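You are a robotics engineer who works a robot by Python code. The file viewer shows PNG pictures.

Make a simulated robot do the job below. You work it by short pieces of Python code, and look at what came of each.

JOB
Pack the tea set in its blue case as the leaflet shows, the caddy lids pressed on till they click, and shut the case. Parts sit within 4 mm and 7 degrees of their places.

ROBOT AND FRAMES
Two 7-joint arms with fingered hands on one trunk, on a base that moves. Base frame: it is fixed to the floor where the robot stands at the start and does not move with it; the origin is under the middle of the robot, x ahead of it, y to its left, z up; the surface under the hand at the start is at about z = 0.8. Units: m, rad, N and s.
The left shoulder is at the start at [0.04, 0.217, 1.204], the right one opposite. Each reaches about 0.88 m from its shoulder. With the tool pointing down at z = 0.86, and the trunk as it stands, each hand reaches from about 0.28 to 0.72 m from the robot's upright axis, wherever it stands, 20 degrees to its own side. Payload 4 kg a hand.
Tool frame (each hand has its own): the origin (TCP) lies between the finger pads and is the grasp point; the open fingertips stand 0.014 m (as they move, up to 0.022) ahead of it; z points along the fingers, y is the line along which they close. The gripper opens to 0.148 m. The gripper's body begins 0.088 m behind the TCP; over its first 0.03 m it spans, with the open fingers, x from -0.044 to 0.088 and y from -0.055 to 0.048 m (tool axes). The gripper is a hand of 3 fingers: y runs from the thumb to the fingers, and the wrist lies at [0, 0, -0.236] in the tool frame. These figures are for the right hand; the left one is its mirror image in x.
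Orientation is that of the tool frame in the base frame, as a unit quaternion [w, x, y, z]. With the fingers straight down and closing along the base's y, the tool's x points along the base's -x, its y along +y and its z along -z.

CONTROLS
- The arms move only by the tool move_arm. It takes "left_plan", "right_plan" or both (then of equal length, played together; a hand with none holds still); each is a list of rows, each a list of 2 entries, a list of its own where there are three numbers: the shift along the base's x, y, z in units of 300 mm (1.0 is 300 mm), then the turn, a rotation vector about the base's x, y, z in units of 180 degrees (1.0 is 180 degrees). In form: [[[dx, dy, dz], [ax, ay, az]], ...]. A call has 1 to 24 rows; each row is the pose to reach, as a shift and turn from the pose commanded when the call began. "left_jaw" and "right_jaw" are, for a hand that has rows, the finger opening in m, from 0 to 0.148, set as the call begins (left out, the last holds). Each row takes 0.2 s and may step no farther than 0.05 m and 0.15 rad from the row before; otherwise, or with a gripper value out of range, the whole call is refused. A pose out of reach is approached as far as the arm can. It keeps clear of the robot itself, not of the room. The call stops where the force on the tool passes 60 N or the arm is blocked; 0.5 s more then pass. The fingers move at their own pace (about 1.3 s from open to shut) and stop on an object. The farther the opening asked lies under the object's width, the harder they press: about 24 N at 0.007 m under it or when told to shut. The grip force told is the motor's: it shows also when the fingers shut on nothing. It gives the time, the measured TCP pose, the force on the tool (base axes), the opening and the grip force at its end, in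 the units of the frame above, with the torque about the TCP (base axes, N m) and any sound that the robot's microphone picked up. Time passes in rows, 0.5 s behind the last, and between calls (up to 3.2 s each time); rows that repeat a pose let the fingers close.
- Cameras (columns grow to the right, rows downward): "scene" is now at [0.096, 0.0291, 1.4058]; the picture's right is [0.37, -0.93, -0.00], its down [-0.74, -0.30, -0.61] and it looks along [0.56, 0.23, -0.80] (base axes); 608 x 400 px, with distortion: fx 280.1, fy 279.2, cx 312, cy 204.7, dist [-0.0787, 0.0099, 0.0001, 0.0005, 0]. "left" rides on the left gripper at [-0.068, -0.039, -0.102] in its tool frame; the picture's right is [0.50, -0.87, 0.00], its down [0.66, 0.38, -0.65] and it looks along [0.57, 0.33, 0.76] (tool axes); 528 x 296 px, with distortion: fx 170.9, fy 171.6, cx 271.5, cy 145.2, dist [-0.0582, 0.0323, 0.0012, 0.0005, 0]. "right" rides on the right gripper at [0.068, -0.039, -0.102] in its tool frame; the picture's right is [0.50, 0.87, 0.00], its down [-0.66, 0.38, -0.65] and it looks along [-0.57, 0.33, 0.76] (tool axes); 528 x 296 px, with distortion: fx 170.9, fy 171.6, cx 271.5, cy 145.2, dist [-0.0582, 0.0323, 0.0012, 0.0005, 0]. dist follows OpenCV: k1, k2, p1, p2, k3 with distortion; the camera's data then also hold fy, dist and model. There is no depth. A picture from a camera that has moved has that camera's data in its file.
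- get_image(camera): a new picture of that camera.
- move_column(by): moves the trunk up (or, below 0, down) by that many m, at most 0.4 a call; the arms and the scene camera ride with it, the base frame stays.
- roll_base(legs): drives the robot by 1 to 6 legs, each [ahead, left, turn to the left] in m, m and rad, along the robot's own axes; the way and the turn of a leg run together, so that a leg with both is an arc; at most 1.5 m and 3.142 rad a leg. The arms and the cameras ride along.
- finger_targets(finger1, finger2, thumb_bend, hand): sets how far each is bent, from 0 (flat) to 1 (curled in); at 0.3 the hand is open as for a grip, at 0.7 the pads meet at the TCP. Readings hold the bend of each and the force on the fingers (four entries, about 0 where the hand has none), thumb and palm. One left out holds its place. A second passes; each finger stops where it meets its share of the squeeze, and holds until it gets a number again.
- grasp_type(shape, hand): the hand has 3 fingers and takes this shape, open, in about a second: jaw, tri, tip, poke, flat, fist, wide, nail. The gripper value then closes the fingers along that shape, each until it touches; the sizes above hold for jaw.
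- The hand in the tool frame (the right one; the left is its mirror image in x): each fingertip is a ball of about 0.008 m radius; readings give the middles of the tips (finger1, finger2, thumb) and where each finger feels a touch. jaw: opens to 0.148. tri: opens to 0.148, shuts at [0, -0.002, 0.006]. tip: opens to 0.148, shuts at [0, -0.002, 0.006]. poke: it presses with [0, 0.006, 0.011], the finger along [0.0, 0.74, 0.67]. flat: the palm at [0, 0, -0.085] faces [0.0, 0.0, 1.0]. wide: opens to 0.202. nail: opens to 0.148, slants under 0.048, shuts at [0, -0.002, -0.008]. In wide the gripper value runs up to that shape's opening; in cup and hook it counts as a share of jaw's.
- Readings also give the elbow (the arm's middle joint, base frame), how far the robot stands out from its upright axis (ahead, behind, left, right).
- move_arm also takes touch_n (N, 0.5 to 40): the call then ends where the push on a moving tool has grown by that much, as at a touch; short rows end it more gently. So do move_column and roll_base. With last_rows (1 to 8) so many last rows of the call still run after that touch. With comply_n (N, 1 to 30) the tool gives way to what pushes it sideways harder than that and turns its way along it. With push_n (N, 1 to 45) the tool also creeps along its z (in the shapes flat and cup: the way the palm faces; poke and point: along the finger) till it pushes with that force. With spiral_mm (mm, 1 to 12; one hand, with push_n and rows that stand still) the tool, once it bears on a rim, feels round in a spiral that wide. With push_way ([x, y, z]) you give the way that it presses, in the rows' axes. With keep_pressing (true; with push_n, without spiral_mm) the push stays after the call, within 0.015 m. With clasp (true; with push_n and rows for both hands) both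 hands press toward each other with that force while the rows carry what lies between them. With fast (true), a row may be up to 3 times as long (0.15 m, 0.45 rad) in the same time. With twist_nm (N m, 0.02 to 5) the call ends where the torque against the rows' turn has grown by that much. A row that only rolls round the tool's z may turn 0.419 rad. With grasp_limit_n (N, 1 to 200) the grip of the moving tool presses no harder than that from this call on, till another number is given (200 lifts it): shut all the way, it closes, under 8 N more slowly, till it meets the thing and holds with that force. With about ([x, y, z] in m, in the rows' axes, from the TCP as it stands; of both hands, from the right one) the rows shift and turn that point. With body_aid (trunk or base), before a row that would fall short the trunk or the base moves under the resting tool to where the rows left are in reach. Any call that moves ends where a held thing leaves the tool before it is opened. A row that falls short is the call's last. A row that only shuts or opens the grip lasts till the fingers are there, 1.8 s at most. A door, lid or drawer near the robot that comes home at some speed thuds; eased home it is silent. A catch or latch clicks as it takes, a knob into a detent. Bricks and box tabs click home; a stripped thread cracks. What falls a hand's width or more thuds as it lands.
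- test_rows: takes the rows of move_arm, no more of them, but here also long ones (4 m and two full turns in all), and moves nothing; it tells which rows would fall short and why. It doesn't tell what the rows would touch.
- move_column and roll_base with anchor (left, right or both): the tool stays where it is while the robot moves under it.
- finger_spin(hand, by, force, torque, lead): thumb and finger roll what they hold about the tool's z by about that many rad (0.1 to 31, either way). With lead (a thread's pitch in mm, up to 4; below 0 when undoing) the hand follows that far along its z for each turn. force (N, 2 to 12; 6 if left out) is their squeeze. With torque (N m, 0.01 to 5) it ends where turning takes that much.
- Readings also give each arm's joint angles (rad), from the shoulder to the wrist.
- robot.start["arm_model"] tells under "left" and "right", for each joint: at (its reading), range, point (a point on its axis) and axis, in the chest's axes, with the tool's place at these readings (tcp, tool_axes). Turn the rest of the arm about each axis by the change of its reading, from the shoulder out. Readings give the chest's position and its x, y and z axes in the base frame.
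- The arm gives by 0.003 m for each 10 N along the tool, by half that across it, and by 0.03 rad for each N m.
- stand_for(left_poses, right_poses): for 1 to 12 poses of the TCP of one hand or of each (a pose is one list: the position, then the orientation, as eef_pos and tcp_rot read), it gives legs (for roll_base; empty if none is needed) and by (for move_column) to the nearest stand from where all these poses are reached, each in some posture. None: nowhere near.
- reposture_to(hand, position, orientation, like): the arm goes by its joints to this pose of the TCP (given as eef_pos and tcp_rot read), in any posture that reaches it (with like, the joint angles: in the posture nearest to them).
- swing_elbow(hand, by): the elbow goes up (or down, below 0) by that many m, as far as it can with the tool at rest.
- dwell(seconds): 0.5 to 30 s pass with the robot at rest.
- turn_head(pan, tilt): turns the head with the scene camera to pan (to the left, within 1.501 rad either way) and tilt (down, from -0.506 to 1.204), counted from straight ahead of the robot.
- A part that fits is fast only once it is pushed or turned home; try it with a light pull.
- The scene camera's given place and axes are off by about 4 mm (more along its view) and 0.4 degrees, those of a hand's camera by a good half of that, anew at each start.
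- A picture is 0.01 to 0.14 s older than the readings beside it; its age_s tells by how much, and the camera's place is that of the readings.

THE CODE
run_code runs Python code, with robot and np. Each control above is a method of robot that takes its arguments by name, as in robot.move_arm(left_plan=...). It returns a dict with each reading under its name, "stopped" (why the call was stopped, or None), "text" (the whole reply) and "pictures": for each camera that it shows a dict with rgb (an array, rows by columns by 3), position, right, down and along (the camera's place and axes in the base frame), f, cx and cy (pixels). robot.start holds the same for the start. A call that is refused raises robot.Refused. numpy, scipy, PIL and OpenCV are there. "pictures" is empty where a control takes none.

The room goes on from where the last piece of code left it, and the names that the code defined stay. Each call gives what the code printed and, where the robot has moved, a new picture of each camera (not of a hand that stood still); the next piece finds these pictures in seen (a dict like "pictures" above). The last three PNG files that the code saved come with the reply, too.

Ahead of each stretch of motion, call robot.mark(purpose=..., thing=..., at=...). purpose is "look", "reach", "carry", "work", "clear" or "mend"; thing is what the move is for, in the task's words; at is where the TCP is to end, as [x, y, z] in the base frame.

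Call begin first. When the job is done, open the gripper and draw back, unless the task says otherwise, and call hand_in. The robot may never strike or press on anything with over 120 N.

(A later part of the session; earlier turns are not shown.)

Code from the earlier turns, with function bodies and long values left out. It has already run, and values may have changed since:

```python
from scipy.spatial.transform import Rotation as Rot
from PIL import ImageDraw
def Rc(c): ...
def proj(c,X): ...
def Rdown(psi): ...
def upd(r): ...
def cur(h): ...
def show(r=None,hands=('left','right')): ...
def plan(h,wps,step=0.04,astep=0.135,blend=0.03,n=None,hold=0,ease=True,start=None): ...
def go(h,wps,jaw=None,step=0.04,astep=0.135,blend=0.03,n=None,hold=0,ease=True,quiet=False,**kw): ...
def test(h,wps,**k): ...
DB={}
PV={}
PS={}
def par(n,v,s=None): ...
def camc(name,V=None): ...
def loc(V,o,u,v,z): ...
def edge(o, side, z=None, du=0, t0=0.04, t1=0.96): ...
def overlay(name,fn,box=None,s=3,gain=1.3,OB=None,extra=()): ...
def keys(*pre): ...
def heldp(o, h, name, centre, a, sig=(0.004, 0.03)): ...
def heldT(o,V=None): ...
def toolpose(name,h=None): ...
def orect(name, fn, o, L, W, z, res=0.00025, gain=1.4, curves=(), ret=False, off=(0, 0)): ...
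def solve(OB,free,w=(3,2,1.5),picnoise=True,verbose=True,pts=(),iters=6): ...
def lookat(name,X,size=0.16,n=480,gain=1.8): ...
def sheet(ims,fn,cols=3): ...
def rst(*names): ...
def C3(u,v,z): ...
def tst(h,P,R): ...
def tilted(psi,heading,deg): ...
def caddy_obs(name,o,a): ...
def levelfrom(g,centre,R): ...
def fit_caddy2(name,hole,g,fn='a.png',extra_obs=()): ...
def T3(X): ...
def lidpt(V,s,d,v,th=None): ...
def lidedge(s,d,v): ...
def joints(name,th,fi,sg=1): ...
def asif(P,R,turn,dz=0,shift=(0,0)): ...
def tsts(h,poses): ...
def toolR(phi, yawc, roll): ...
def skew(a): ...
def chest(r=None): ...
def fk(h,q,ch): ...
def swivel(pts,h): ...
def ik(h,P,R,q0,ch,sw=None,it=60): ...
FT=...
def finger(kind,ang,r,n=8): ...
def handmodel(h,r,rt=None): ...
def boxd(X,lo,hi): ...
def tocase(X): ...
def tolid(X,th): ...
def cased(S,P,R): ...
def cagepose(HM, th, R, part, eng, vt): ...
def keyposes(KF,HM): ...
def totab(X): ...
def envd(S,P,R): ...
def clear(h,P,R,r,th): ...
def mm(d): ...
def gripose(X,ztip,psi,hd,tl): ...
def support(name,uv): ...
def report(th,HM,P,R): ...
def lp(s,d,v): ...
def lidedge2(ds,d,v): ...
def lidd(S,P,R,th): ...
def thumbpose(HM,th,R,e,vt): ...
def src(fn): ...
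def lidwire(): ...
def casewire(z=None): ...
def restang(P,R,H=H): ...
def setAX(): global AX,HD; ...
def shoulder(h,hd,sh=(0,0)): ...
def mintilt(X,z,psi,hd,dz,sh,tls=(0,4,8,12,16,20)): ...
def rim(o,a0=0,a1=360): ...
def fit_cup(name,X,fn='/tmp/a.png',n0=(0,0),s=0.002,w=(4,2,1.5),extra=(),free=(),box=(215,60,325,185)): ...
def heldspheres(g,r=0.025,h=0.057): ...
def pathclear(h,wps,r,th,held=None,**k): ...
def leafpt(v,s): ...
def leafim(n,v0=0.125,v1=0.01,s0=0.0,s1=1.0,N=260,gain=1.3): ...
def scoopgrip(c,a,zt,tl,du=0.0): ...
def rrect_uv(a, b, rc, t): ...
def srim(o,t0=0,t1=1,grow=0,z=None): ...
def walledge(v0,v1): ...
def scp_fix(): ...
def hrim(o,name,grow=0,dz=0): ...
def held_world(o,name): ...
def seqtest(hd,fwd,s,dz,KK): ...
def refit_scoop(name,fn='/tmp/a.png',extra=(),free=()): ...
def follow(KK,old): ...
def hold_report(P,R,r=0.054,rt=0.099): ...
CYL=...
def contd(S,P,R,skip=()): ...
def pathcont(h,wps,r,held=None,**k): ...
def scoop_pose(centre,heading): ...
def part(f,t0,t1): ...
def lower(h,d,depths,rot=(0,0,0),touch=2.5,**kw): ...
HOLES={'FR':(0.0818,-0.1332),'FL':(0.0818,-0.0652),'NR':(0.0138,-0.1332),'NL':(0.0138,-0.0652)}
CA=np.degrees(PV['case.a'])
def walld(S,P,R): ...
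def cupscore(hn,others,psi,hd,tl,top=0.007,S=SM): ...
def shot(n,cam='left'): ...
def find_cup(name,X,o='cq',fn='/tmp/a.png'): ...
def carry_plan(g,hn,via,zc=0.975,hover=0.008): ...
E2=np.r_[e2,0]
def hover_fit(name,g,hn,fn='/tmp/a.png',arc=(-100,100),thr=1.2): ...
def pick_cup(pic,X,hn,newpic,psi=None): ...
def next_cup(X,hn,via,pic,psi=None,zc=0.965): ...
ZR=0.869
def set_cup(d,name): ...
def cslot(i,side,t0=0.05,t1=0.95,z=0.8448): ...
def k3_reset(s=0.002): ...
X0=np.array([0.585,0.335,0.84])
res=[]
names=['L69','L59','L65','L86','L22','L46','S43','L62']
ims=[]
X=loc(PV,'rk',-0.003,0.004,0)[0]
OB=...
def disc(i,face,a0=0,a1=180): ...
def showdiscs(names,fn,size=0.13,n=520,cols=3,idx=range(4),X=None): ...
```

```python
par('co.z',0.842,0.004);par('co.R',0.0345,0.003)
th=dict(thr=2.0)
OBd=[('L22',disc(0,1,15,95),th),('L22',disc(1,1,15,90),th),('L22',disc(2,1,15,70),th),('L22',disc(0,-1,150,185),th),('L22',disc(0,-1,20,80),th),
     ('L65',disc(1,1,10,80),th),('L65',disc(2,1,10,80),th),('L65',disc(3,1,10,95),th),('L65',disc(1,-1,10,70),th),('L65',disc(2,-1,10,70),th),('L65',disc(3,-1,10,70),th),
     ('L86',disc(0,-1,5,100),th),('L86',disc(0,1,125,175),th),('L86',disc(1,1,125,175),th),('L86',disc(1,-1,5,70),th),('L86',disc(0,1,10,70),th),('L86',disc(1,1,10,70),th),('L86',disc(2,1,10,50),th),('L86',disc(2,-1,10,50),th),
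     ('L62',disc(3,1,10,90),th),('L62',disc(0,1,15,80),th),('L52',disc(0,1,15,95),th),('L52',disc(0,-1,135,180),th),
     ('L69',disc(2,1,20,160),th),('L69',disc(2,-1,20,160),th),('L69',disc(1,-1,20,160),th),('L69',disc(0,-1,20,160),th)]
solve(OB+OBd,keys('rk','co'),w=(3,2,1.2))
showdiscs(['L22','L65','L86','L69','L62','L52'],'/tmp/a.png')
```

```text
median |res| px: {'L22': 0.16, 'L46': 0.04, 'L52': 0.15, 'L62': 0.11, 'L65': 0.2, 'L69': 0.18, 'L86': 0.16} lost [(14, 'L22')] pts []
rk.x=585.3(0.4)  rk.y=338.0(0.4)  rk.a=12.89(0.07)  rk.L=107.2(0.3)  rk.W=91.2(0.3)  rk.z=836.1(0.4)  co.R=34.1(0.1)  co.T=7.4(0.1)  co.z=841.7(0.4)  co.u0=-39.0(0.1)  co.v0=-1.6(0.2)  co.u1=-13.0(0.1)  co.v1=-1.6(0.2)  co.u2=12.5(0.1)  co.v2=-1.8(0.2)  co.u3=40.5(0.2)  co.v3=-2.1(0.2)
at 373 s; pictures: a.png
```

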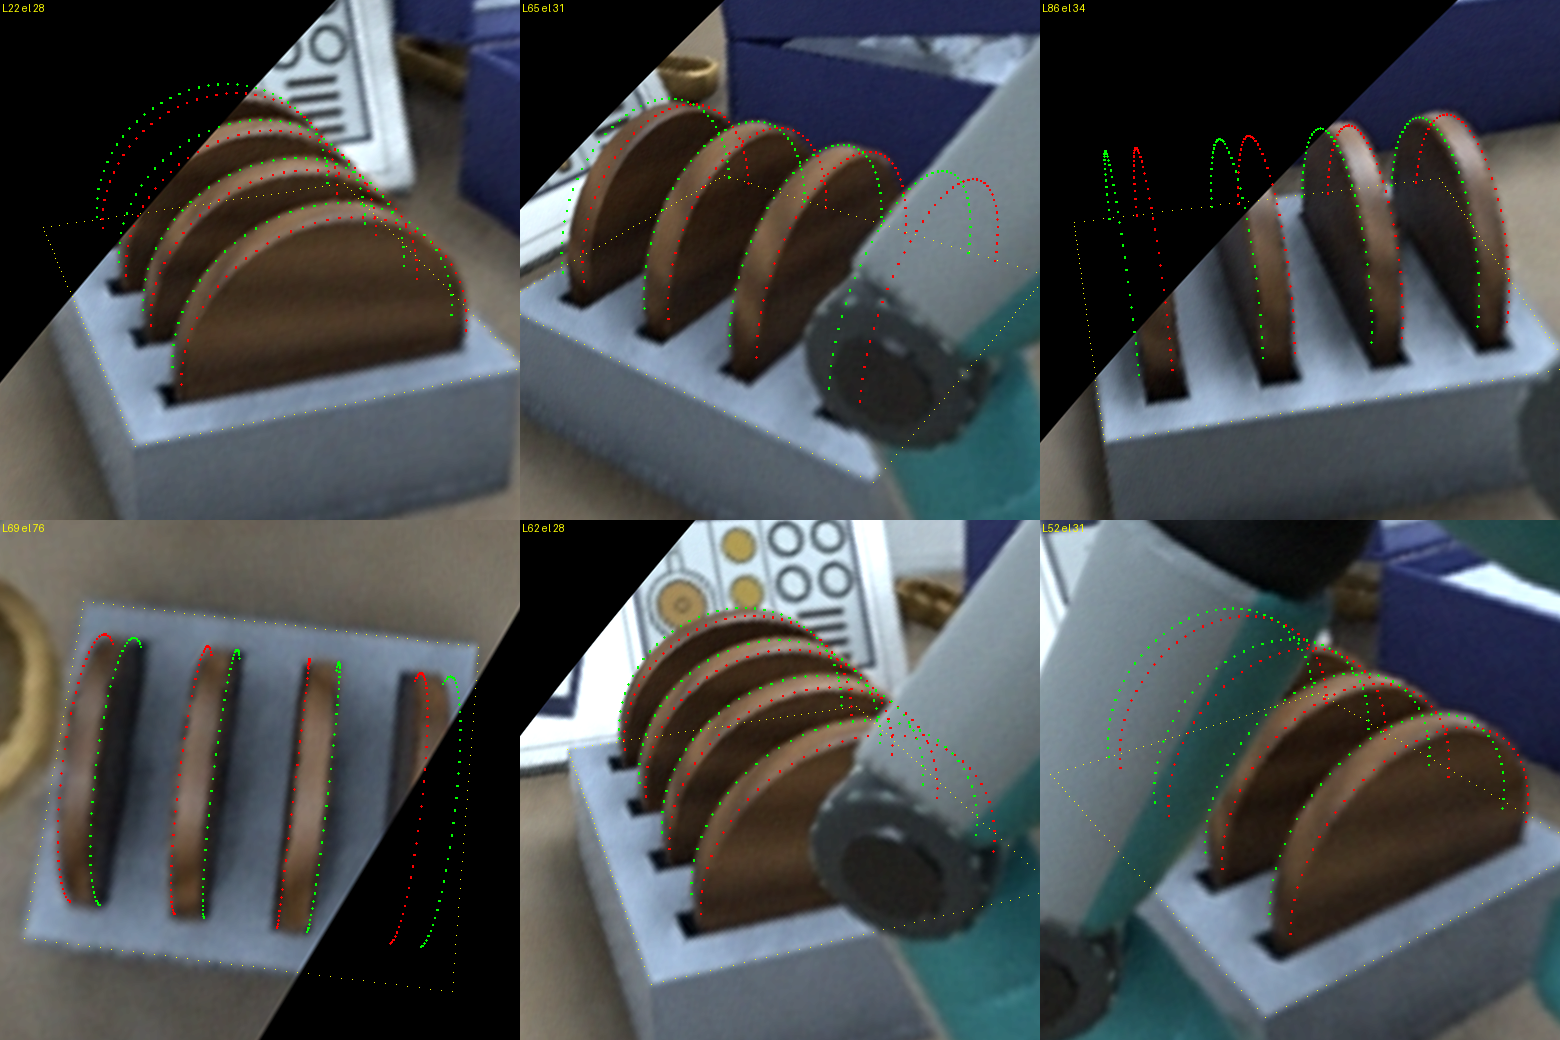

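```python
print({k:np.round(v,4).tolist() for k,v in FT.items()})
def discd(S,P,R,c,a,Rr=0.0345,T=0.0072):
    Y=P+R.apply(S[:,:3])-c;n=np.array([np.cos(a),np.sin(a),0]);h=Y@n;rad=np.linalg.norm(Y-h[:,None]*n,axis=1)-Rr;ax=np.abs(h)-T/2
    return np.where((rad<0)&(ax<0),np.maximum(rad,ax),np.hypot(np.maximum(rad,0),np.maximum(ax,0)))-S[:,3]
c0=np.array([0.6,0.3,0.842])
for r_,yd in ((0.0183,-0.0038),(0.020,-0.003),(0.015,-0.0038)):
    H=handmodel('left',r_);S=np.vstack([H[k] for k in('fcam','ffar')])
    for tl in (0,10):
      R=tilted(180,180,tl)
      for depth in (0.007,0.009,0.011):
        P=c0+[0,0,0.0345-depth]-R.apply([0,yd,0.006])
        print(r_,tl,depth,'own F %.1f T %.1f'%(discd(S,P,R,c0,0).min()*1e3,discd(H['thumb'],P,R,c0,0).min()*1e3),'rack nb %.1f'%(discd(S,P,R,c0-[0.026,0,0],0).min()*1e3),'case nb, held up by 0/4/8/12:',[round(discd(S,P,R,c0-[0.023,0,dz],0).min()*1e3,1) for dz in (0,.004,.008,.012)])
```

```text
{'r': [0.016, 0.029, 0.041, 0.057, 0.07, 0.082, 0.105], 't': [[0.0503, -0.0444, 0.0299, -0.0168], [0.0573, -0.0448, 0.0375, -0.0173], [0.0635, -0.0471, 0.0486, -0.0186], [0.0675, -0.051, 0.0595, -0.0215], [0.069, -0.053, 0.0689, -0.0213], [0.07, -0.052, 0.078, -0.018], [0.078, -0.055, 0.094, -0.026]], 'f': [[0.0468, -0.0411, 0.0343, -0.0111], [0.057, -0.045, 0.0471, -0.0136], [0.0598, -0.0449, 0.0529, -0.0127], [0.0629, -0.0486, 0.0629, -0.0161], [0.0657, -0.0513, 0.0707, -0.0188], [0.0683, -0.05, 0.0792, -0.018], [0.076, -0.053, 0.094, -0.026]]}
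0.0183 0 0.007 own F 1.4 T 2.9 rack nb -0.5 case nb, held up by 0/4/8/12: [np.float64(-3.1), np.float64(-1.7), np.float64(-0.2), np.float64(2.3)]
0.0183 0 0.009 own F 1.4 T 2.9 rack nb -1.0 case nb, held up by 0/4/8/12: [np.float64(-3.9), np.float64(-2.5), np.float64(-1.1), np.float64(1.0)]
0.0183 0 0.011 own F 1.4 T 2.9 rack nb -1.8 case nb, held up by 0/4/8/12: [np.float64(-4.4), np.float64(-3.1), np.float64(-1.7), np.float64(-0.2)]
0.0183 10 0.007 own F 1.2 T 2.7 rack nb 1.1 case nb, held up by 0/4/8/12: [np.float64(-1.8), np.float64(-0.8), np.float64(1.3), np.float64(4.1)]
0.0183 10 0.009 own F 1.2 T 2.7 rack nb 0.6 case nb, held up by 0/4/8/12: [np.float64(-2.2), np.float64(-1.3), np.float64(0.1), np.float64(2.6)]
0.0183 10 0.011 own F 1.2 T 2.7 rack nb 0.1 case nb, held up by 0/4/8/12: [np.float64(-2.8), np.float64(-1.8), np.float64(-0.8), np.float64(1.3)]
0.02 0 0.007 own F 1.4 T 5.4 rack nb -0.1 case nb, held up by 0/4/8/12: [np.float64(-2.8), np.float64(-1.4), np.float64(0.1), np.float64(2.7)]
0.02 0 0.009 own F 1.4 T 5.4 rack nb -0.8 case nb, held up by 0/4/8/12: [np.float64(-3.6), np.float64(-2.2), np.float64(-0.8), np.float64(1.3)]
0.02 0 0.011 own F 1.4 T 5.4 rack nb -1.4 case nb, held up by 0/4/8/12: [np.float64(-4.1), np.float64(-2.8), np.float64(-1.4), np.float64(0.1)]
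0.02 10 0.007 own F 1.2 T 5.1 rack nb 1.2 case nb, held up by 0/4/8/12: [np.float64(-1.5), np.float64(-0.6), np.float64(1.6), np.float64(4.6)]
0.02 10 0.009 own F 1.2 T 5.1 rack nb 0.8 case nb, held up by 0/4/8/12: [np.float64(-2.1), np.float64(-1.2), np.float64(0.4), np.float64(3.1)]
0.02 10 0.011 own F 1.2 T 5.1 rack nb 0.3 case nb, held up by 0/4/8/12: [np.float64(-2.4), np.float64(-1.5), np.float64(-0.6), np.float64(1.6)]
0.015 0 0.007 own F -0.3 T -0.4 rack nb 0.4 case nb, held up by 0/4/8/12: [np.float64(-2.3), np.float64(-0.8), np.float64(0.7), np.float64(2.8)]
0.015 0 0.009 own F -0.3 T -0.4 rack nb -0.4 case nb, held up by 0/4/8/12: [np.float64(-3.1), np.float64(-1.6), np.float64(-0.1), np.float64(1.6)]
0.015 0 0.011 own F -0.3 T -0.4 rack nb -1.1 case nb, held up by 0/4/8/12: [np.float64(-3.8), np.float64(-2.3), np.float64(-0.8), np.float64(0.7)]
0.015 10 0.007 own F -0.5 T -0.6 rack nb 2.1 case nb, held up by 0/4/8/12: [np.float64(-0.7), np.float64(0.4), np.float64(1.7), np.float64(4.2)]
0.015 10 0.009 own F -0.5 T -0.6 rack nb 1.6 case nb, held up by 0/4/8/12: [np.float64(-1.3), np.float64(-0.3), np.float64(0.9), np.float64(2.9)]
0.015 10 0.011 own F -0.5 T -0.6 rack nb 1.0 case nb, held up by 0/4/8/12: [np.float64(-1.7), np.float64(-0.7), np.float64(0.4), np.float64(1.7)]
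at 373 s; pictures: none, as the robot has not moved
```

```python
CYL['NL']=(*HOLES['NL'],0.0255,ZR)
PV['co.u3']=0.039;RA=np.degrees(PV['rk.a']);YD=-0.0034;RPRE=0.0192
def rackdisc(i): return loc(PV,'rk',PV[f'co.u{i}'],PV[f'co.v{i}'],PV['co.z'])[0]
def coaster_grip(c,a,depth=0.0085,tl=2.0):
    R=tilted(a+180,a+180,tl);return np.array(c)+[0,0,0.0343-depth]-R.apply([0,YD,0.006]),R
Pg,Rg=coaster_grip(rackdisc(3),RA);P0,R0_=cur('left')
w1=[(P0+[0,0,0.06],R0_)]
st_=(P0+[0,0,0.06],R0_)
w2=[(np.r_[C3(-0.01,0.0,0)[:2],0.96],Rdown(150)),(np.r_[C3(0.01,0.2,0)[:2],0.96],Rg),(Pg+[0,0,0.06],Rg),(Pg+[0,0,0.028],Rg)]
print(pathclear('left',w1+w2,0.0365,100.3),pathcont('left',w1+w2,0.0365));tt=test('left',w1+w2)
for i in range(4):
    Pp,Rp=coaster_grip(C3(-(0.0342+0.023*i),-0.0992,0.846),CA);print(i,tst('left',Pp,Rp))
if 'every row' in tt['text']:
    robot.mark(purpose='clear',thing='cup',at=[float(x) for x in w1[0][0]])
    r=go('left',[(None,None)],jaw=0.057,n=1,quiet=True)
    r=go('left',w1,quiet=True,step=0.03)
    shot('L90')
    robot.mark(purpose='reach',thing='coaster',at=[float(x) for x in Pg])
    r=go('left',w2,jaw=2*(RPRE-0.008))
    shot('L91')
    overlay('L91','/tmp/a.png',(170,20,390,200),5,1.8,OB=[],extra=[disc(i,fc) for i in range(4) for fc in(-1,1)]+[edge('rk',s) for s in ('u+','u-','v+','v-')])
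```

```text
{'lid': 64, 'case': 13, 'wall': 181, 'leaf': 65, 'tab': 59} {'green': 15, 'red': 9, 'pot': 60, 'knob': 41, 'handle': 68, 'FR': 24, 'FL': 25, 'NR': 7, 'NL': 3}
14 rows: every row is in reach
left fingertips at the last pose, as now bent (base frame): [[0.6, 0.368, 0.897], [0.612, 0.317, 0.897], [0.651, 0.351, 0.895]]
0 every row is in reach
1 every row is in reach
2 every row is in reach
3 every row is in reach
t 379.4 stopped: None base [0.0777, -0.1099, 0.045] chest [0.0827, -0.1074, 1.1132]
  left [0.6228, 0.3439, 0.9002] yaw -166.6 z [-0.037 -0.011 -0.999] F [0.2, -1.0, -0.4] M [0.02, -0.01, -0.01] gap 0.0217 gf 0.0 bend [0.64, 0.64, 0.64] ff [0.1, 0.1, 0.1, 0.0, 0.1, 0.1]
    tips [[-0.0165, 0.0097, 0.0058], [0.016, 0.009, 0.0056], [-0.0003, -0.0185, 0.0057]] q [1.567, 0.88, -1.47, 1.178, -2.304, 2.087, -0.229]
   ["left joints allow a turn about the tool's z of: [2.793, -3.491]", 'stops so far: 1']
at 379 s; pictures: scene, left, a.png
```

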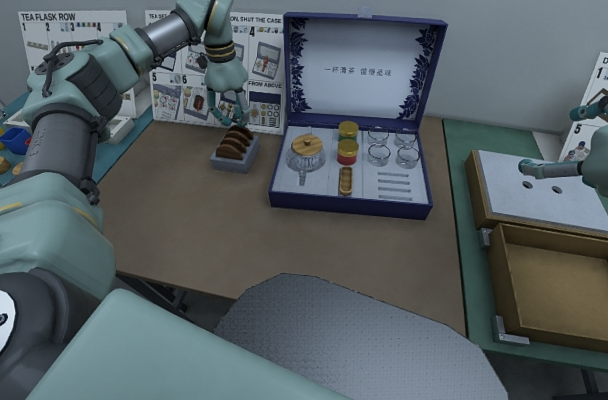

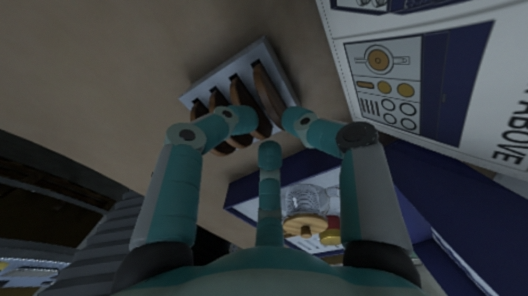

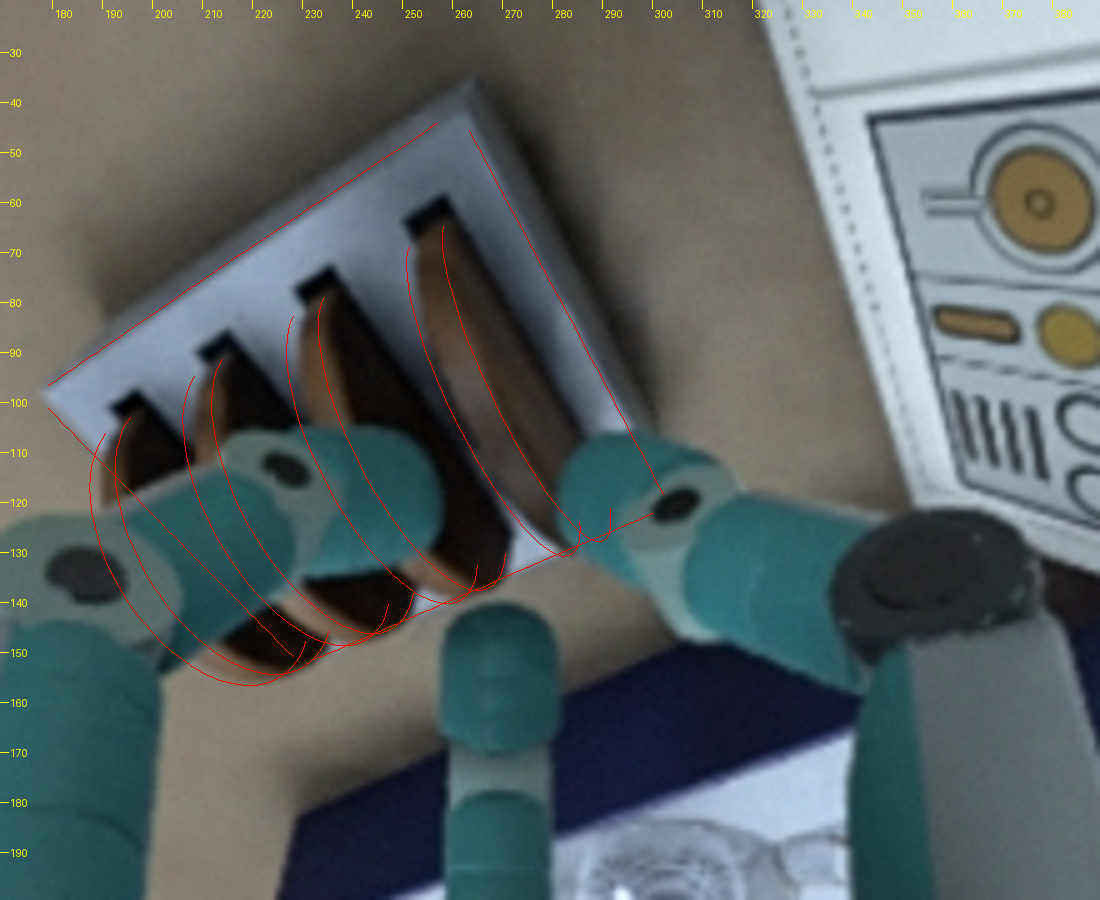

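```python
def handspheres(name):
    r=DB[name]['r'];tp=np.array(r['left_fingertips']);rr=np.hypot(tp[:,0],tp[:,1]);P,R=toolpose(name)[:2];R=R if isinstance(R,Rot) else Rot.from_matrix(R)
    S=np.vstack([finger('f',150,rr[0],14),finger('f',30,rr[1],14),finger('t',-90,rr[2],14)])
    return np.c_[P+R.apply(S[:,:3]),S[:,3]+0.0025]
def visible(name,X,discs=()):
    c=np.array(camc(name)['position']);D=X-c;Ln=np.linalg.norm(D,axis=1);D=D/Ln[:,None];S=handspheres(name);Q=S[:,:3]-c
    t=D@Q.T;d2=(Q**2).sum(1)[None]-t**2;ok=~((d2<S[:,3][None]**2)&(t<Ln[:,None]+0.006)).any(1)
    for (cen,n,Rr,T) in discs:
        for s in (-0.5,0.5):
            tt=((cen+s*T*n-c)@n)/(D@n);H=c+D*tt[:,None];ok&=~((np.linalg.norm(H-cen-s*T*n,axis=1)<Rr+0.0015)&(tt<Ln-0.002)&(tt>0))
    return ok
def runs(name,f,okf,minlen=5,N=60,**kw):
    t=(np.arange(N)+0.5)/N;ok=okf(t,f(PV,t));out=[];i=0
    while i<N:
        if ok[i]:
            j=i
            while j<N and ok[j]: j+=1
            if j-i>=minlen: out.append((name,part(f,i/N,j/N),dict(thr=kw.get('thr',1.5))))
            i=j
        else: i+=1
    return out
def rackdiscs(idx): 
    n=np.array([np.cos(PV['rk.a']),np.sin(PV['rk.a']),0]);return [(rackdisc(i),n,PV['co.R'],PV['co.T']) for i in idx]
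def disc_obs(name,fface,cen,n,others,inner=True):
    c=np.array(camc(name)['position']);near=1 if (c-cen)@n>0 else -1;out=[]
    for fc in (1,-1):
        def okf(t,X,fc=fc):
            rad=X-cen-((X-cen)@n)[:,None]*n;rad/=np.linalg.norm(rad,axis=1,keepdims=True);v=c-X;v/=np.linalg.norm(v,axis=1,keepdims=True);cs=(rad*v).sum(1)
            ok=(cs>0.15) if fc!=near else ((cs<-0.1)|((cs>0.15)&inner))
            return ok&visible(name,X,others)
        out+=runs(name,fface(fc),okf)
    return out
def fit_rack(name,idx,fn='/tmp/a.png'):
    rst(name)
    for k,s in (('rk.x',0.003),('rk.y',0.003),('rk.a',0.01),('rk.z',0.001)): PS[k]=(PV[k],s)
    PS['rk.z']=(0.8361,0.0008)
    for i in idx: PS[f'co.u{i}']=(-0.039+0.026*i,0.0007);PS[f'co.v{i}']=(-0.0017,0.0005)
    for it in range(2):
        OB=[];n=rackdiscs([0])[0][1]
        for i in idx[-2:]: OB+=disc_obs(name,lambda fc,i=i:disc(i,fc,0,180),rackdisc(i),n,rackdiscs([j for j in idx if j!=i]))
        for s in ('u+','v+','u-','v-'): OB+=runs(name,edge('rk',s),lambda t,X:visible(name,X,rackdiscs(idx)),thr=2)
        solve(OB,['rk.x','rk.y','rk.a']+[f'co.{k}{i}' for i in idx[-2:] for k in 'uv'],w=(4,2.5) if it==0 else (2,1.2),picnoise=False,verbose=it==1)
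    overlay(name,fn,(170,20,330,170),6.5,2.0)
fit_rack('L91',[0,1,2,3])
P,R=cur('left');print('disc in tool',np.round(R.inv().apply(rackdisc(3)-P),4),np.round(R.inv().apply(rackdisc(2)-P),4))
```

```text
median |res| px: {'L91': 0.28} lost [] pts []
rk.x=586.2(0.1)  rk.y=337.7(0.1)  rk.a=12.33(0.10)  co.u2=13.5(0.1)  co.v2=-1.5(0.1)  co.u3=38.6(0.1)  co.v3=-2.5(0.3)
disc in tool [ 0.0007 -0.0037  0.0584] [-0.0008  0.0214  0.0594]
at 379 s; pictures: a.png
```

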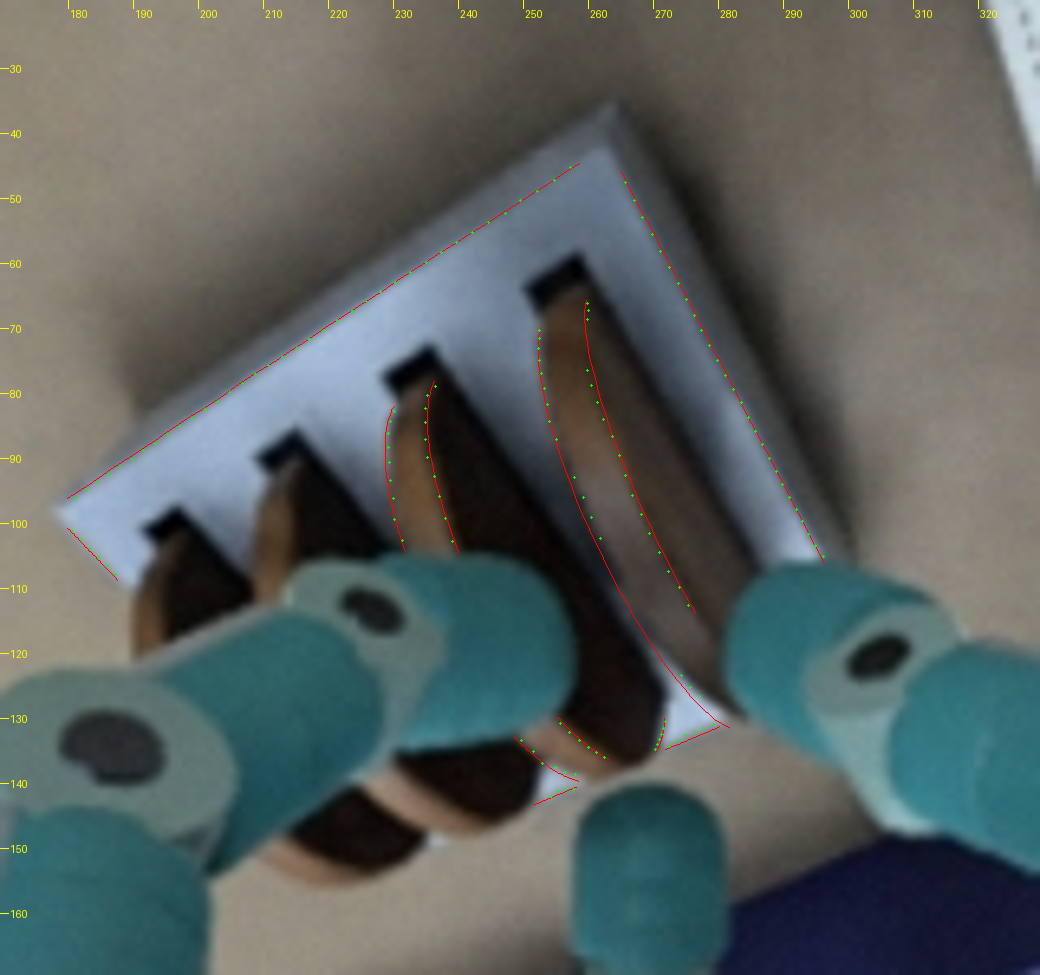

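```python
def down_to(Pg,Rg,fr=(0.25,0.5,0.7,0.85,0.95,1.0),touch=3):
    P,R=cur('left');d=Pg-P;rv=(Rg*R.inv()).as_rotvec()
    rows=[[[float(d[0]/0.3),float(d[1]/0.3),float(d[2]*f/0.3)],[float(x/np.pi) for x in rv]] for f in fr]
    r=upd(robot.move_arm(left_plan=rows,touch_n=touch));show(r,('left',));print('d',np.round(d,4));return r
a=np.degrees(PV['rk.a']);eu=np.array([np.cos(PV['rk.a']),np.sin(PV['rk.a']),0])
Pg,Rg=coaster_grip(rackdisc(3)+eu*0.0003,12.6)
robot.mark(purpose='reach',thing='coaster',at=[float(x) for x in Pg])
r=down_to(Pg,Rg)
fit_rack(shot('L92'),[0,1,2,3])
P,R=cur('left');print('disc top in tool',np.round(R.inv().apply(rackdisc(3)+[0,0,0.0343]-P),4),np.round(R.inv().apply(rackdisc(2)+[0,0,0.0343]-P),4))
```

```text
t 381.2 stopped: None base [0.0777, -0.1099, 0.045] chest [0.0827, -0.1074, 1.1132]
  left [0.6206, 0.3431, 0.8739] yaw -167.7 z [-0.032 -0.008 -0.999] F [1.0, 1.1, 0.3] M [-0.04, 0.03, -0.03] gap 0.0217 gf 0.0 bend [0.64, 0.64, 0.64] ff [0.1, 0.0, 0.0, 0.0, 0.0, 0.1]
    tips [[-0.0165, 0.0097, 0.0058], [0.016, 0.009, 0.0056], [-0.0003, -0.0185, 0.0057]] q [1.506, 0.888, -1.449, 1.201, -2.297, 2.025, -0.197]
   ["left joints allow a turn about the tool's z of: [2.793, -3.491]", 'stops so far: 1']
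d [-0.0012 -0.0011 -0.0266]
median |res| px: {'L92': 0.28} lost [] pts []
rk.x=586.3(0.1)  rk.y=337.6(0.1)  rk.a=12.35(0.12)  co.u2=11.4(0.1)  co.v2=-2.1(0.1)  co.u3=39.2(0.1)  co.v3=-2.1(0.2)
disc top in tool [ 0.0001 -0.0045 -0.0022] [ 0.0001  0.0233 -0.0013]
at 381 s; pictures: scene, left, a.png
```

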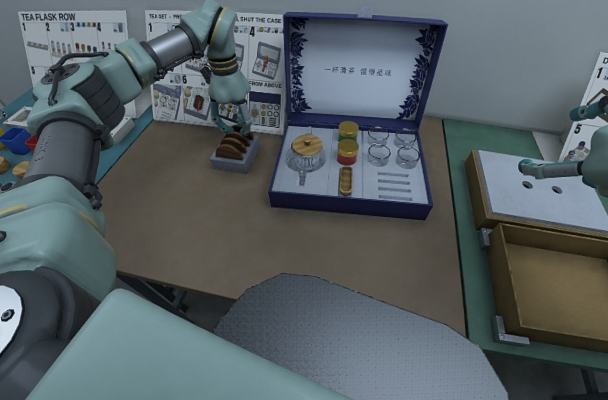

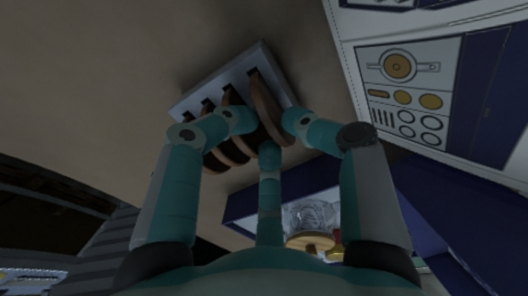

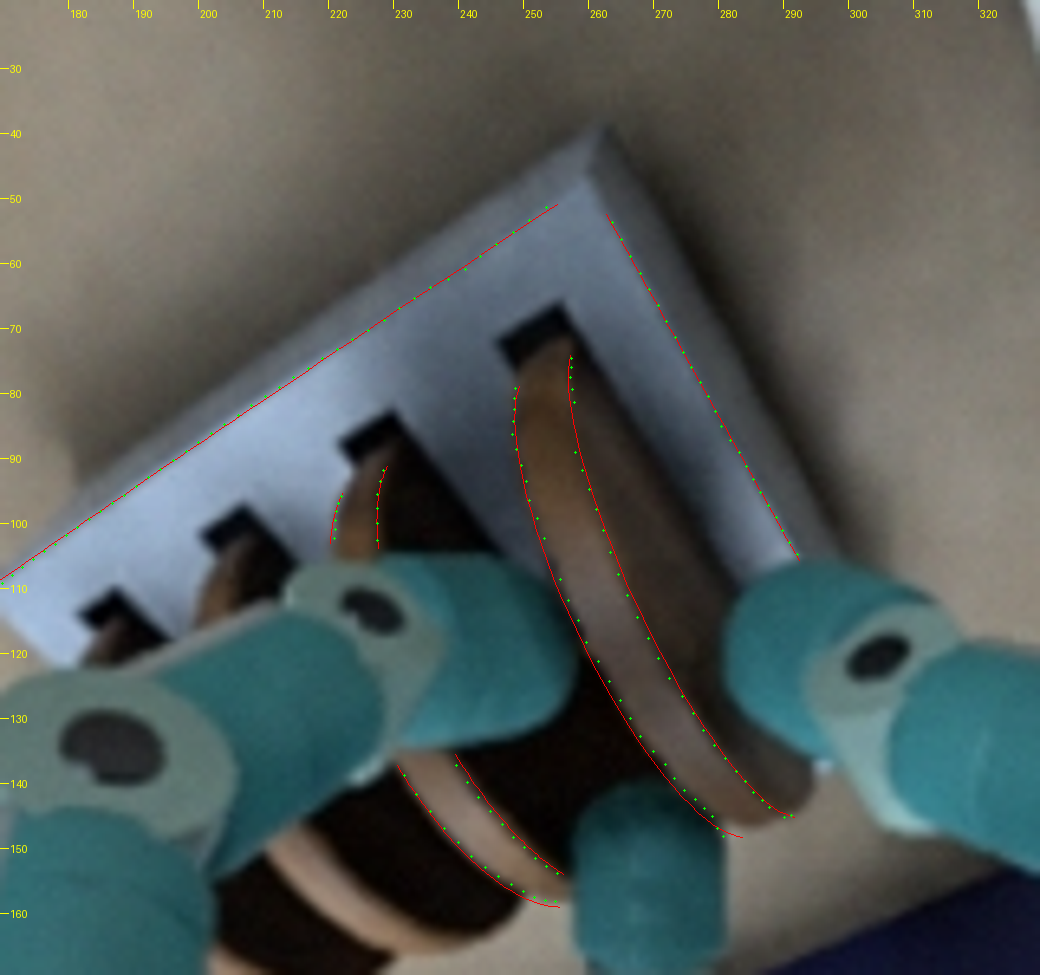

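```python
go('left',[(None,None)],jaw=0,n=1,grasp_limit_n=6)
def hdisc(o,name,fc,a0=-90,a1=270):
    def f(V,t):
        a=np.radians(a0+(a1-a0)*t);p,R=heldT(o,V);P,Rt=toolpose(name)[:2];Rt=Rt.as_matrix() if isinstance(Rt,Rot) else Rt
        return P+(p+np.c_[fc*V['co.T']/2+0*a,V['co.R']*np.cos(a),V['co.R']*np.sin(a)]@R.T)@Rt.T
    return f
def held_disc(name):
    p,R=heldT('hc');P,Rt=toolpose(name)[:2];Rt=Rt.as_matrix() if isinstance(Rt,Rot) else Rt
    return P+Rt@p,(Rt@R)[:,0]
def fit_held(name,arc=(-90,270),extra=(),free=(),fn='/tmp/a.png',box=(200,30,330,180),sig=(0.001,0.03),show_extra=()):
    for k in keys('hc'): PS[k]=(PV[k],sig[0] if '.p' in k else sig[1])
    PS['hc.r0']=(PV['hc.r0'],0.001)
    par('co.T',0.0068,0.0003);par('co.R',0.0341,0.0002)
    for it in range(2):
        cen,n=held_disc(name);OB=disc_obs(name,lambda fc:hdisc('hc',name,fc,*arc),cen,n,())
        ex=extra() if callable(extra) else list(extra)
        solve(OB+ex,keys('hc')+['co.T','co.R']+list(free),w=(4,2.5) if it==0 else (2,1.2),picnoise=False,verbose=it==1)
    overlay(name,fn,box,7,1.8,extra=show_extra)
    cen,n=held_disc(name);print('disc',np.round(cen,4),'yaw %.1f lean %.1f'%(np.degrees(np.arctan2(n[1],n[0])),np.degrees(np.arcsin(n[2]))),'in tool',np.round(heldT('hc')[0],4));return cen,n
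shot('L93');heldp('hc','left','L93',rackdisc(3),PV['rk.a'])
cen,n=fit_held('L93',arc=(0,180))
```

```text
t 382.2 stopped: None base [0.0777, -0.1099, 0.045] chest [0.0827, -0.1073, 1.1132]
  left [0.6206, 0.3431, 0.8737] yaw -167.7 z [-0.032 -0.008 -0.999] F [0.7, 0.6, 0.2] M [0.01, 0.02, -0.03] gap 0.0103 gf 5.5 bend [0.7, 0.69, 0.66] ff [2.0, 1.7, 0.1, 0.1, 3.2, 0.0]
    tips [[-0.0067, 0.0052, 0.0051], [0.0078, 0.005, 0.0052], [0.0005, -0.0157, 0.0064]] q [1.506, 0.888, -1.449, 1.201, -2.297, 2.023, -0.197]
   ['left_mean force: [0.0, -0.09, 0.36]', 'left_touch: [[-0.0059, -0.0002, 0.0052], [0.0074, 0.0001, 0.0046], [0.0005, -0.009, 0.0058]]', 'right_mean force: [0.07, -0.02, 0.0]', "left joints allow a turn about the tool's z of: [2.793, -3.491]", 'stops so far: 1']
median |res| px: {'L93': 0.13} lost [] pts []
hc.p0=-0.4(0.5)  hc.r0=-0.00(0.06)  hc.p1=-5.7(0.5)  hc.r1=2.18(0.56)  hc.p2=30.1(0.8)  hc.r2=-0.57(0.35)  co.T=6.3(0.1)  co.R=34.2(0.2)
disc [0.6243 0.3445 0.8422] yaw 11.8 lean -2.2 in tool [-0.0004 -0.0057  0.0301]
at 382 s; pictures: scene, left, a.png
```

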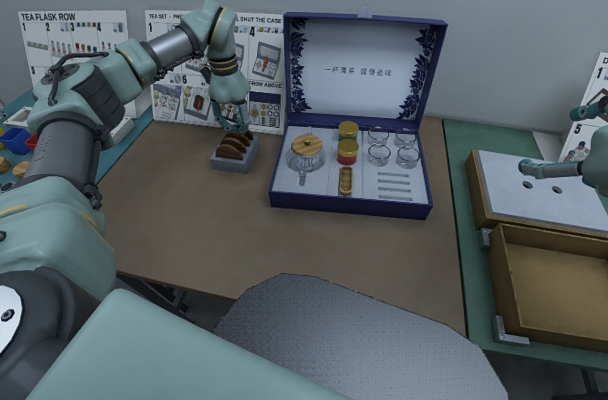

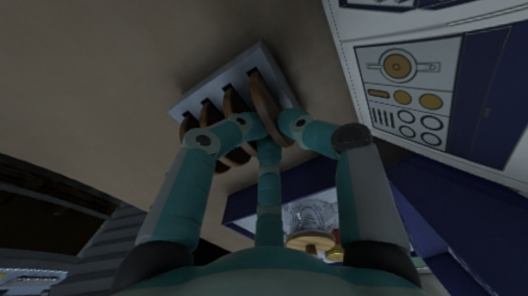

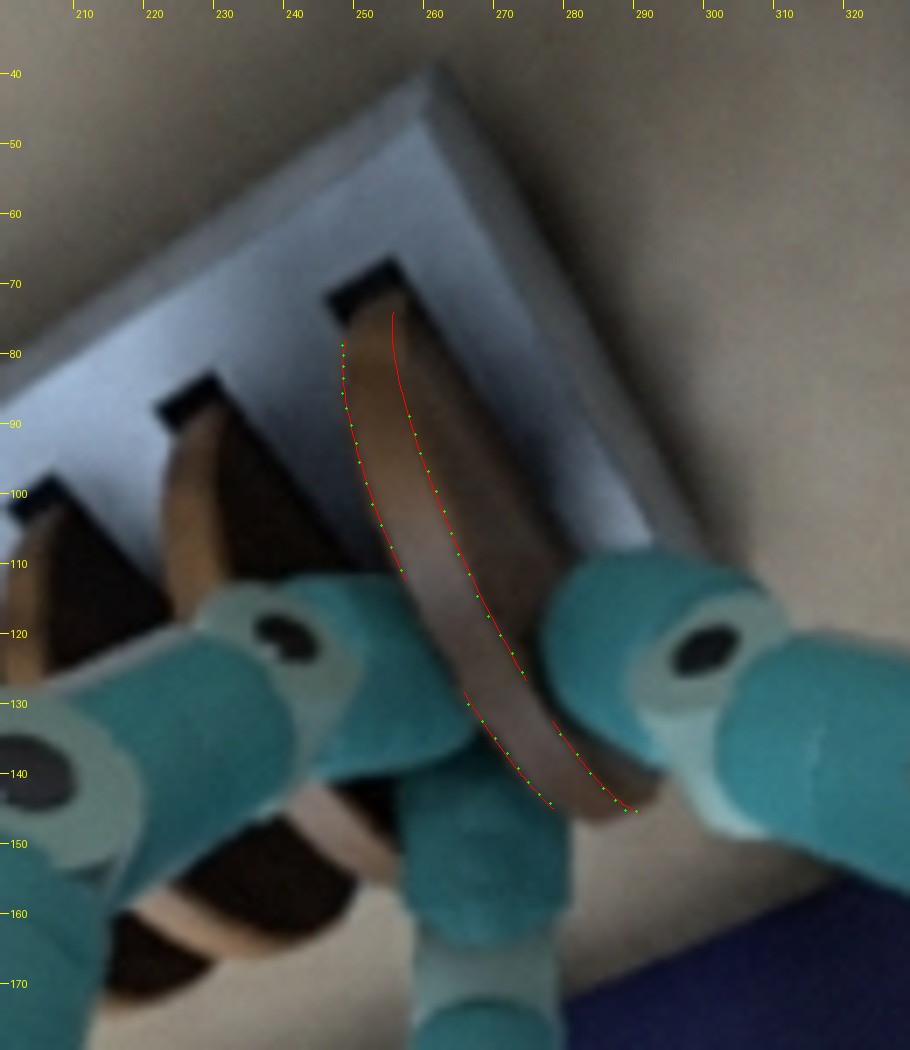

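```python
def disc_pose(centre,heading):
    p,Ro=heldT('hc');R=Rot.from_euler('z',heading)*Rot.from_matrix(Ro).inv();return np.array(centre)-R.apply(p),R
def slot_centre(i,z): return loc(PV,'k3',-(0.0342+0.023*i),0,z)[0]
def discspheres():
    p,Ro=heldT('hc');return np.array([np.r_[p+Ro@[0,0.031*np.cos(a),0.031*np.sin(a)],0.0035] for a in np.arange(0,6.28,0.3)])
def carry_disc(i,pic,hover=0.006):
    P0,R0_=cur('left');Pt,Rt=disc_pose(slot_centre(i,0.845+hover+0.0342),PV['k3.a'])
    w1=[(P0+[0,0,0.036],R0_)]
    w2=[(np.r_[P0[:2],0.975],R0_),(np.r_[C3(-0.05,0.15,0)[:2],0.99],Rt),(np.r_[slot_centre(i,0)[:2]+E2[:2]*0.03,0.985],Rt),(Pt+[0,0,0.04],Rt),(Pt,Rt)]
    print(pathclear('left',w1+w2,0.015,100.3,discspheres()),pathcont('left',w1+w2,0.015,discspheres()));tt=test('left',w1+w2)
    if 'every row' not in tt['text']: return False
    robot.mark(purpose='carry',thing='coaster',at=[float(x) for x in Pt-[0,0,hover+0.033]])
    rows=[[[0,0,z/0.3],[0,0,0]] for z in (0.006,0.016,0.030)]
    sub=plan('left',w2,start=(P0+[0,0,0.030],R0_),ease=True)
    rows+=[[[r_[0][0],r_[0][1],r_[0][2]+0.1],r_[1]] for r_ in sub]
    r=upd(robot.move_arm(left_plan=rows));show(r,('left',));shot(pic);return r['stopped'] is None
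par('k3.x',0.6828,0.002);par('k3.y',-0.0456,0.002);par('k3.a',np.radians(18.1),0.006)
ok=carry_disc(3,'L94')
allslots=[cslot(i,s,0,1) for i in range(4) for s in('u+','u-','v+','v-')]
cen,n=fit_held('L94',show_extra=allslots)
```

```text
{'lid': 87, 'case': 48, 'wall': 201, 'leaf': 64, 'tab': 68, 'hlid': 100, 'hcase': 6, 'hwall': 255, 'hleaf': 62} {'green': 126, 'red': 66, 'pot': 41, 'knob': 46, 'handle': 44, 'FR': 139, 'FL': 139, 'NR': 87, 'NL': 87}
16 rows: every row is in reach
left fingertips at the last pose, as now bent (base frame): [[0.571, -0.076, 0.91], [0.576, -0.09, 0.91], [0.593, -0.076, 0.91]]
t 387.0 stopped: None base [0.0777, -0.1099, 0.045] chest [0.0832, -0.109, 1.1109]
  left [0.5792, -0.082, 0.9154] yaw -161.4 z [ 0.001  0.004 -1.   ] F [-0.1, 0.6, -0.3] M [-0.02, -0.01, -0.02] gap 0.009 gf 6.2 bend [0.7, 0.7, 0.66] ff [4.6, 4.8, 0.1, 0.0, 7.1, 0.0]
    tips [[-0.0076, 0.004, 0.0052], [0.0076, 0.0042, 0.0048], [0.0003, -0.015, 0.0066]] q [1.525, 0.202, -1.363, 1.546, -2.412, 2.211, 0.826]
   ['left_touch: [[-0.005, -0.0015, 0.0054], [0.0049, -0.0013, 0.0049], [0.0, -0.0097, 0.006]]', "left joints allow a turn about the tool's z of: [4.014, -2.443]", 'stops so far: 1']
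median |res| px: {'L94': 0.12} lost [] pts []
hc.p0=-0.7(0.3)  hc.r0=0.00(0.06)  hc.p1=-5.4(0.2)  hc.r1=5.21(0.14)  hc.p2=30.6(0.7)  hc.r2=0.45(0.19)  co.T=7.5(0.1)  co.R=34.0(0.2)
disc [ 0.5827 -0.079   0.8829] yaw 19.1 lean -3.2 in tool [-0.0007 -0.0054  0.0306]
at 387 s; pictures: scene, left, a.png
```

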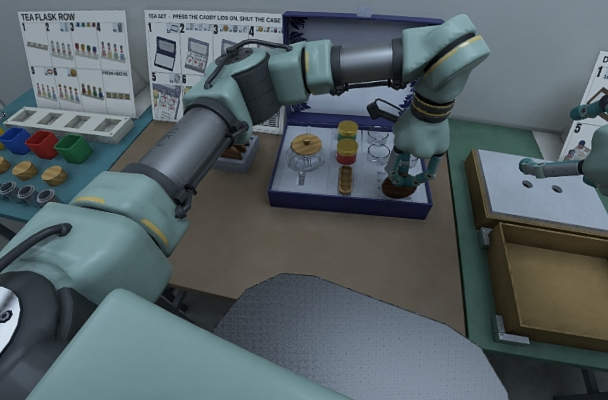

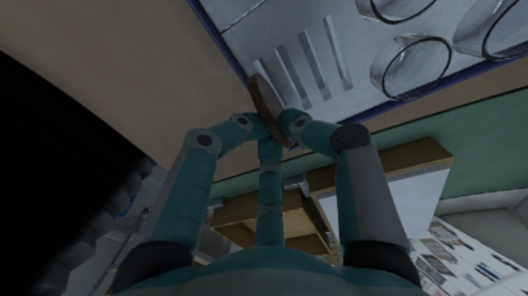

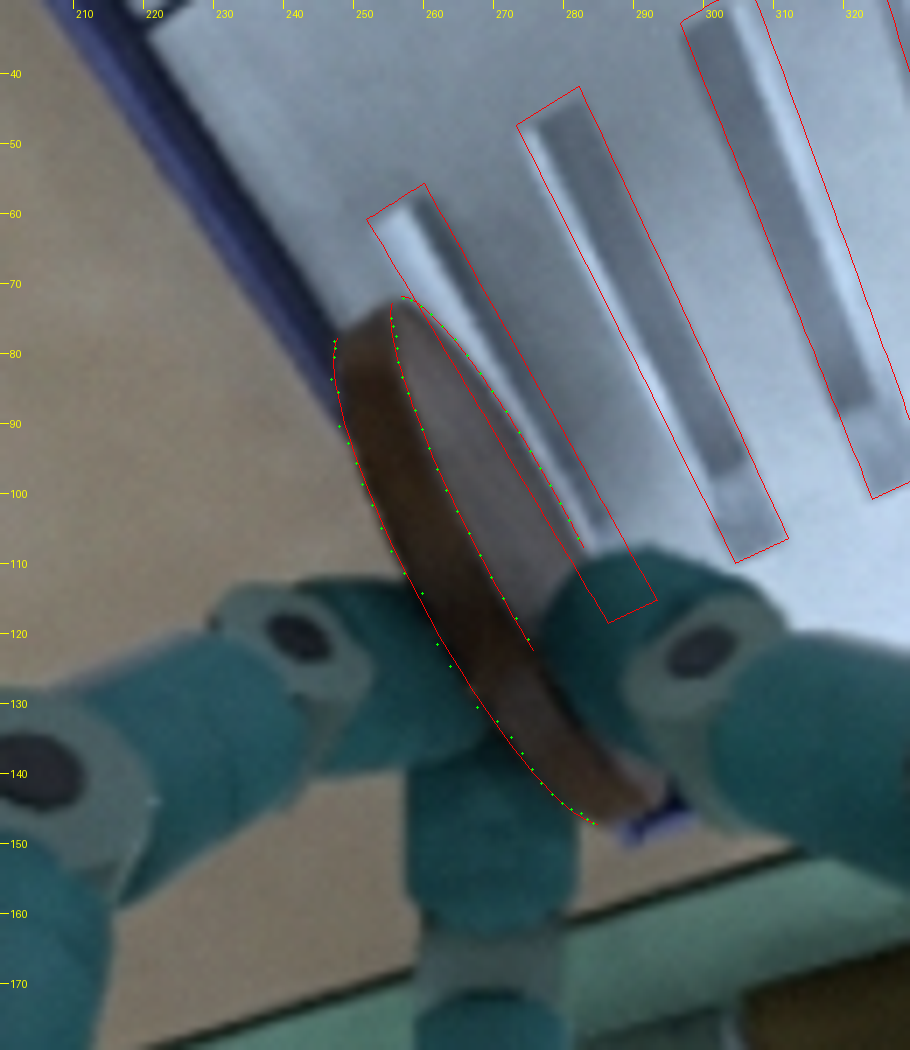

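```python
def slot_obs(name,idx=range(4),others=()):
    cen,n=held_disc(name);D=[(cen,n,PV['co.R']+0.001,PV['co.T']+0.001)]+list(others);out=[]
    for i in idx:
        for s in ('u+','u-'): out+=runs(name,cslot(i,s,0.04,0.96),lambda t,X:visible(name,X,D),thr=1.5)
        for s in ('v+','v-'): out+=runs(name,cslot(i,s,0.2,0.8),lambda t,X:visible(name,X,D),minlen=40,thr=1.5)
    return out
def fit_slots(name,idx=range(4),others=(),fn='/tmp/b.png',sig=(0.002,0.006)):
    for k,s in (('k3.x',sig[0]),('k3.y',sig[0]),('k3.a',sig[1])): PS[k]=(PV[k],s)
    par('cs.w',0.0046,0.0001);par('cs.l',0.0364,0.0002)
    solve(slot_obs(name,idx,others),keys('k3','cs'),w=(2.5,1.5,1.0),picnoise=False)
    overlay(name,fn,(200,0,380,160),6,1.5)
def disc_err(name,i):
    cen,n=held_disc(name);d=cen-slot_centre(i,0);a=PV['k3.a'];eu=np.array([np.cos(a),np.sin(a),0]);ev=np.array([-eu[1],eu[0],0])
    print('disc-slot: u %.1f v %.1f mm, yaw %.1f, lean %.1f, centre z %.4f'%(d@eu*1e3,d@ev*1e3,np.degrees(np.arctan2(n[1],n[0])-a),np.degrees(np.arcsin(n[2])),cen[2]))
fit_slots('L94');disc_err('L94',3)
```

```text
median |res| px: {'L94': 0.14} lost [] pts []
k3.x=682.4(0.0)  k3.y=-46.4(0.1)  k3.a=18.20(0.07)  cs.w=4.8(0.0)  cs.l=36.0(0.0)
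disc-slot: u -1.7 v 0.2 mm, yaw 0.9, lean -3.2, centre z 0.8829
at 387 s; pictures: b.png
```

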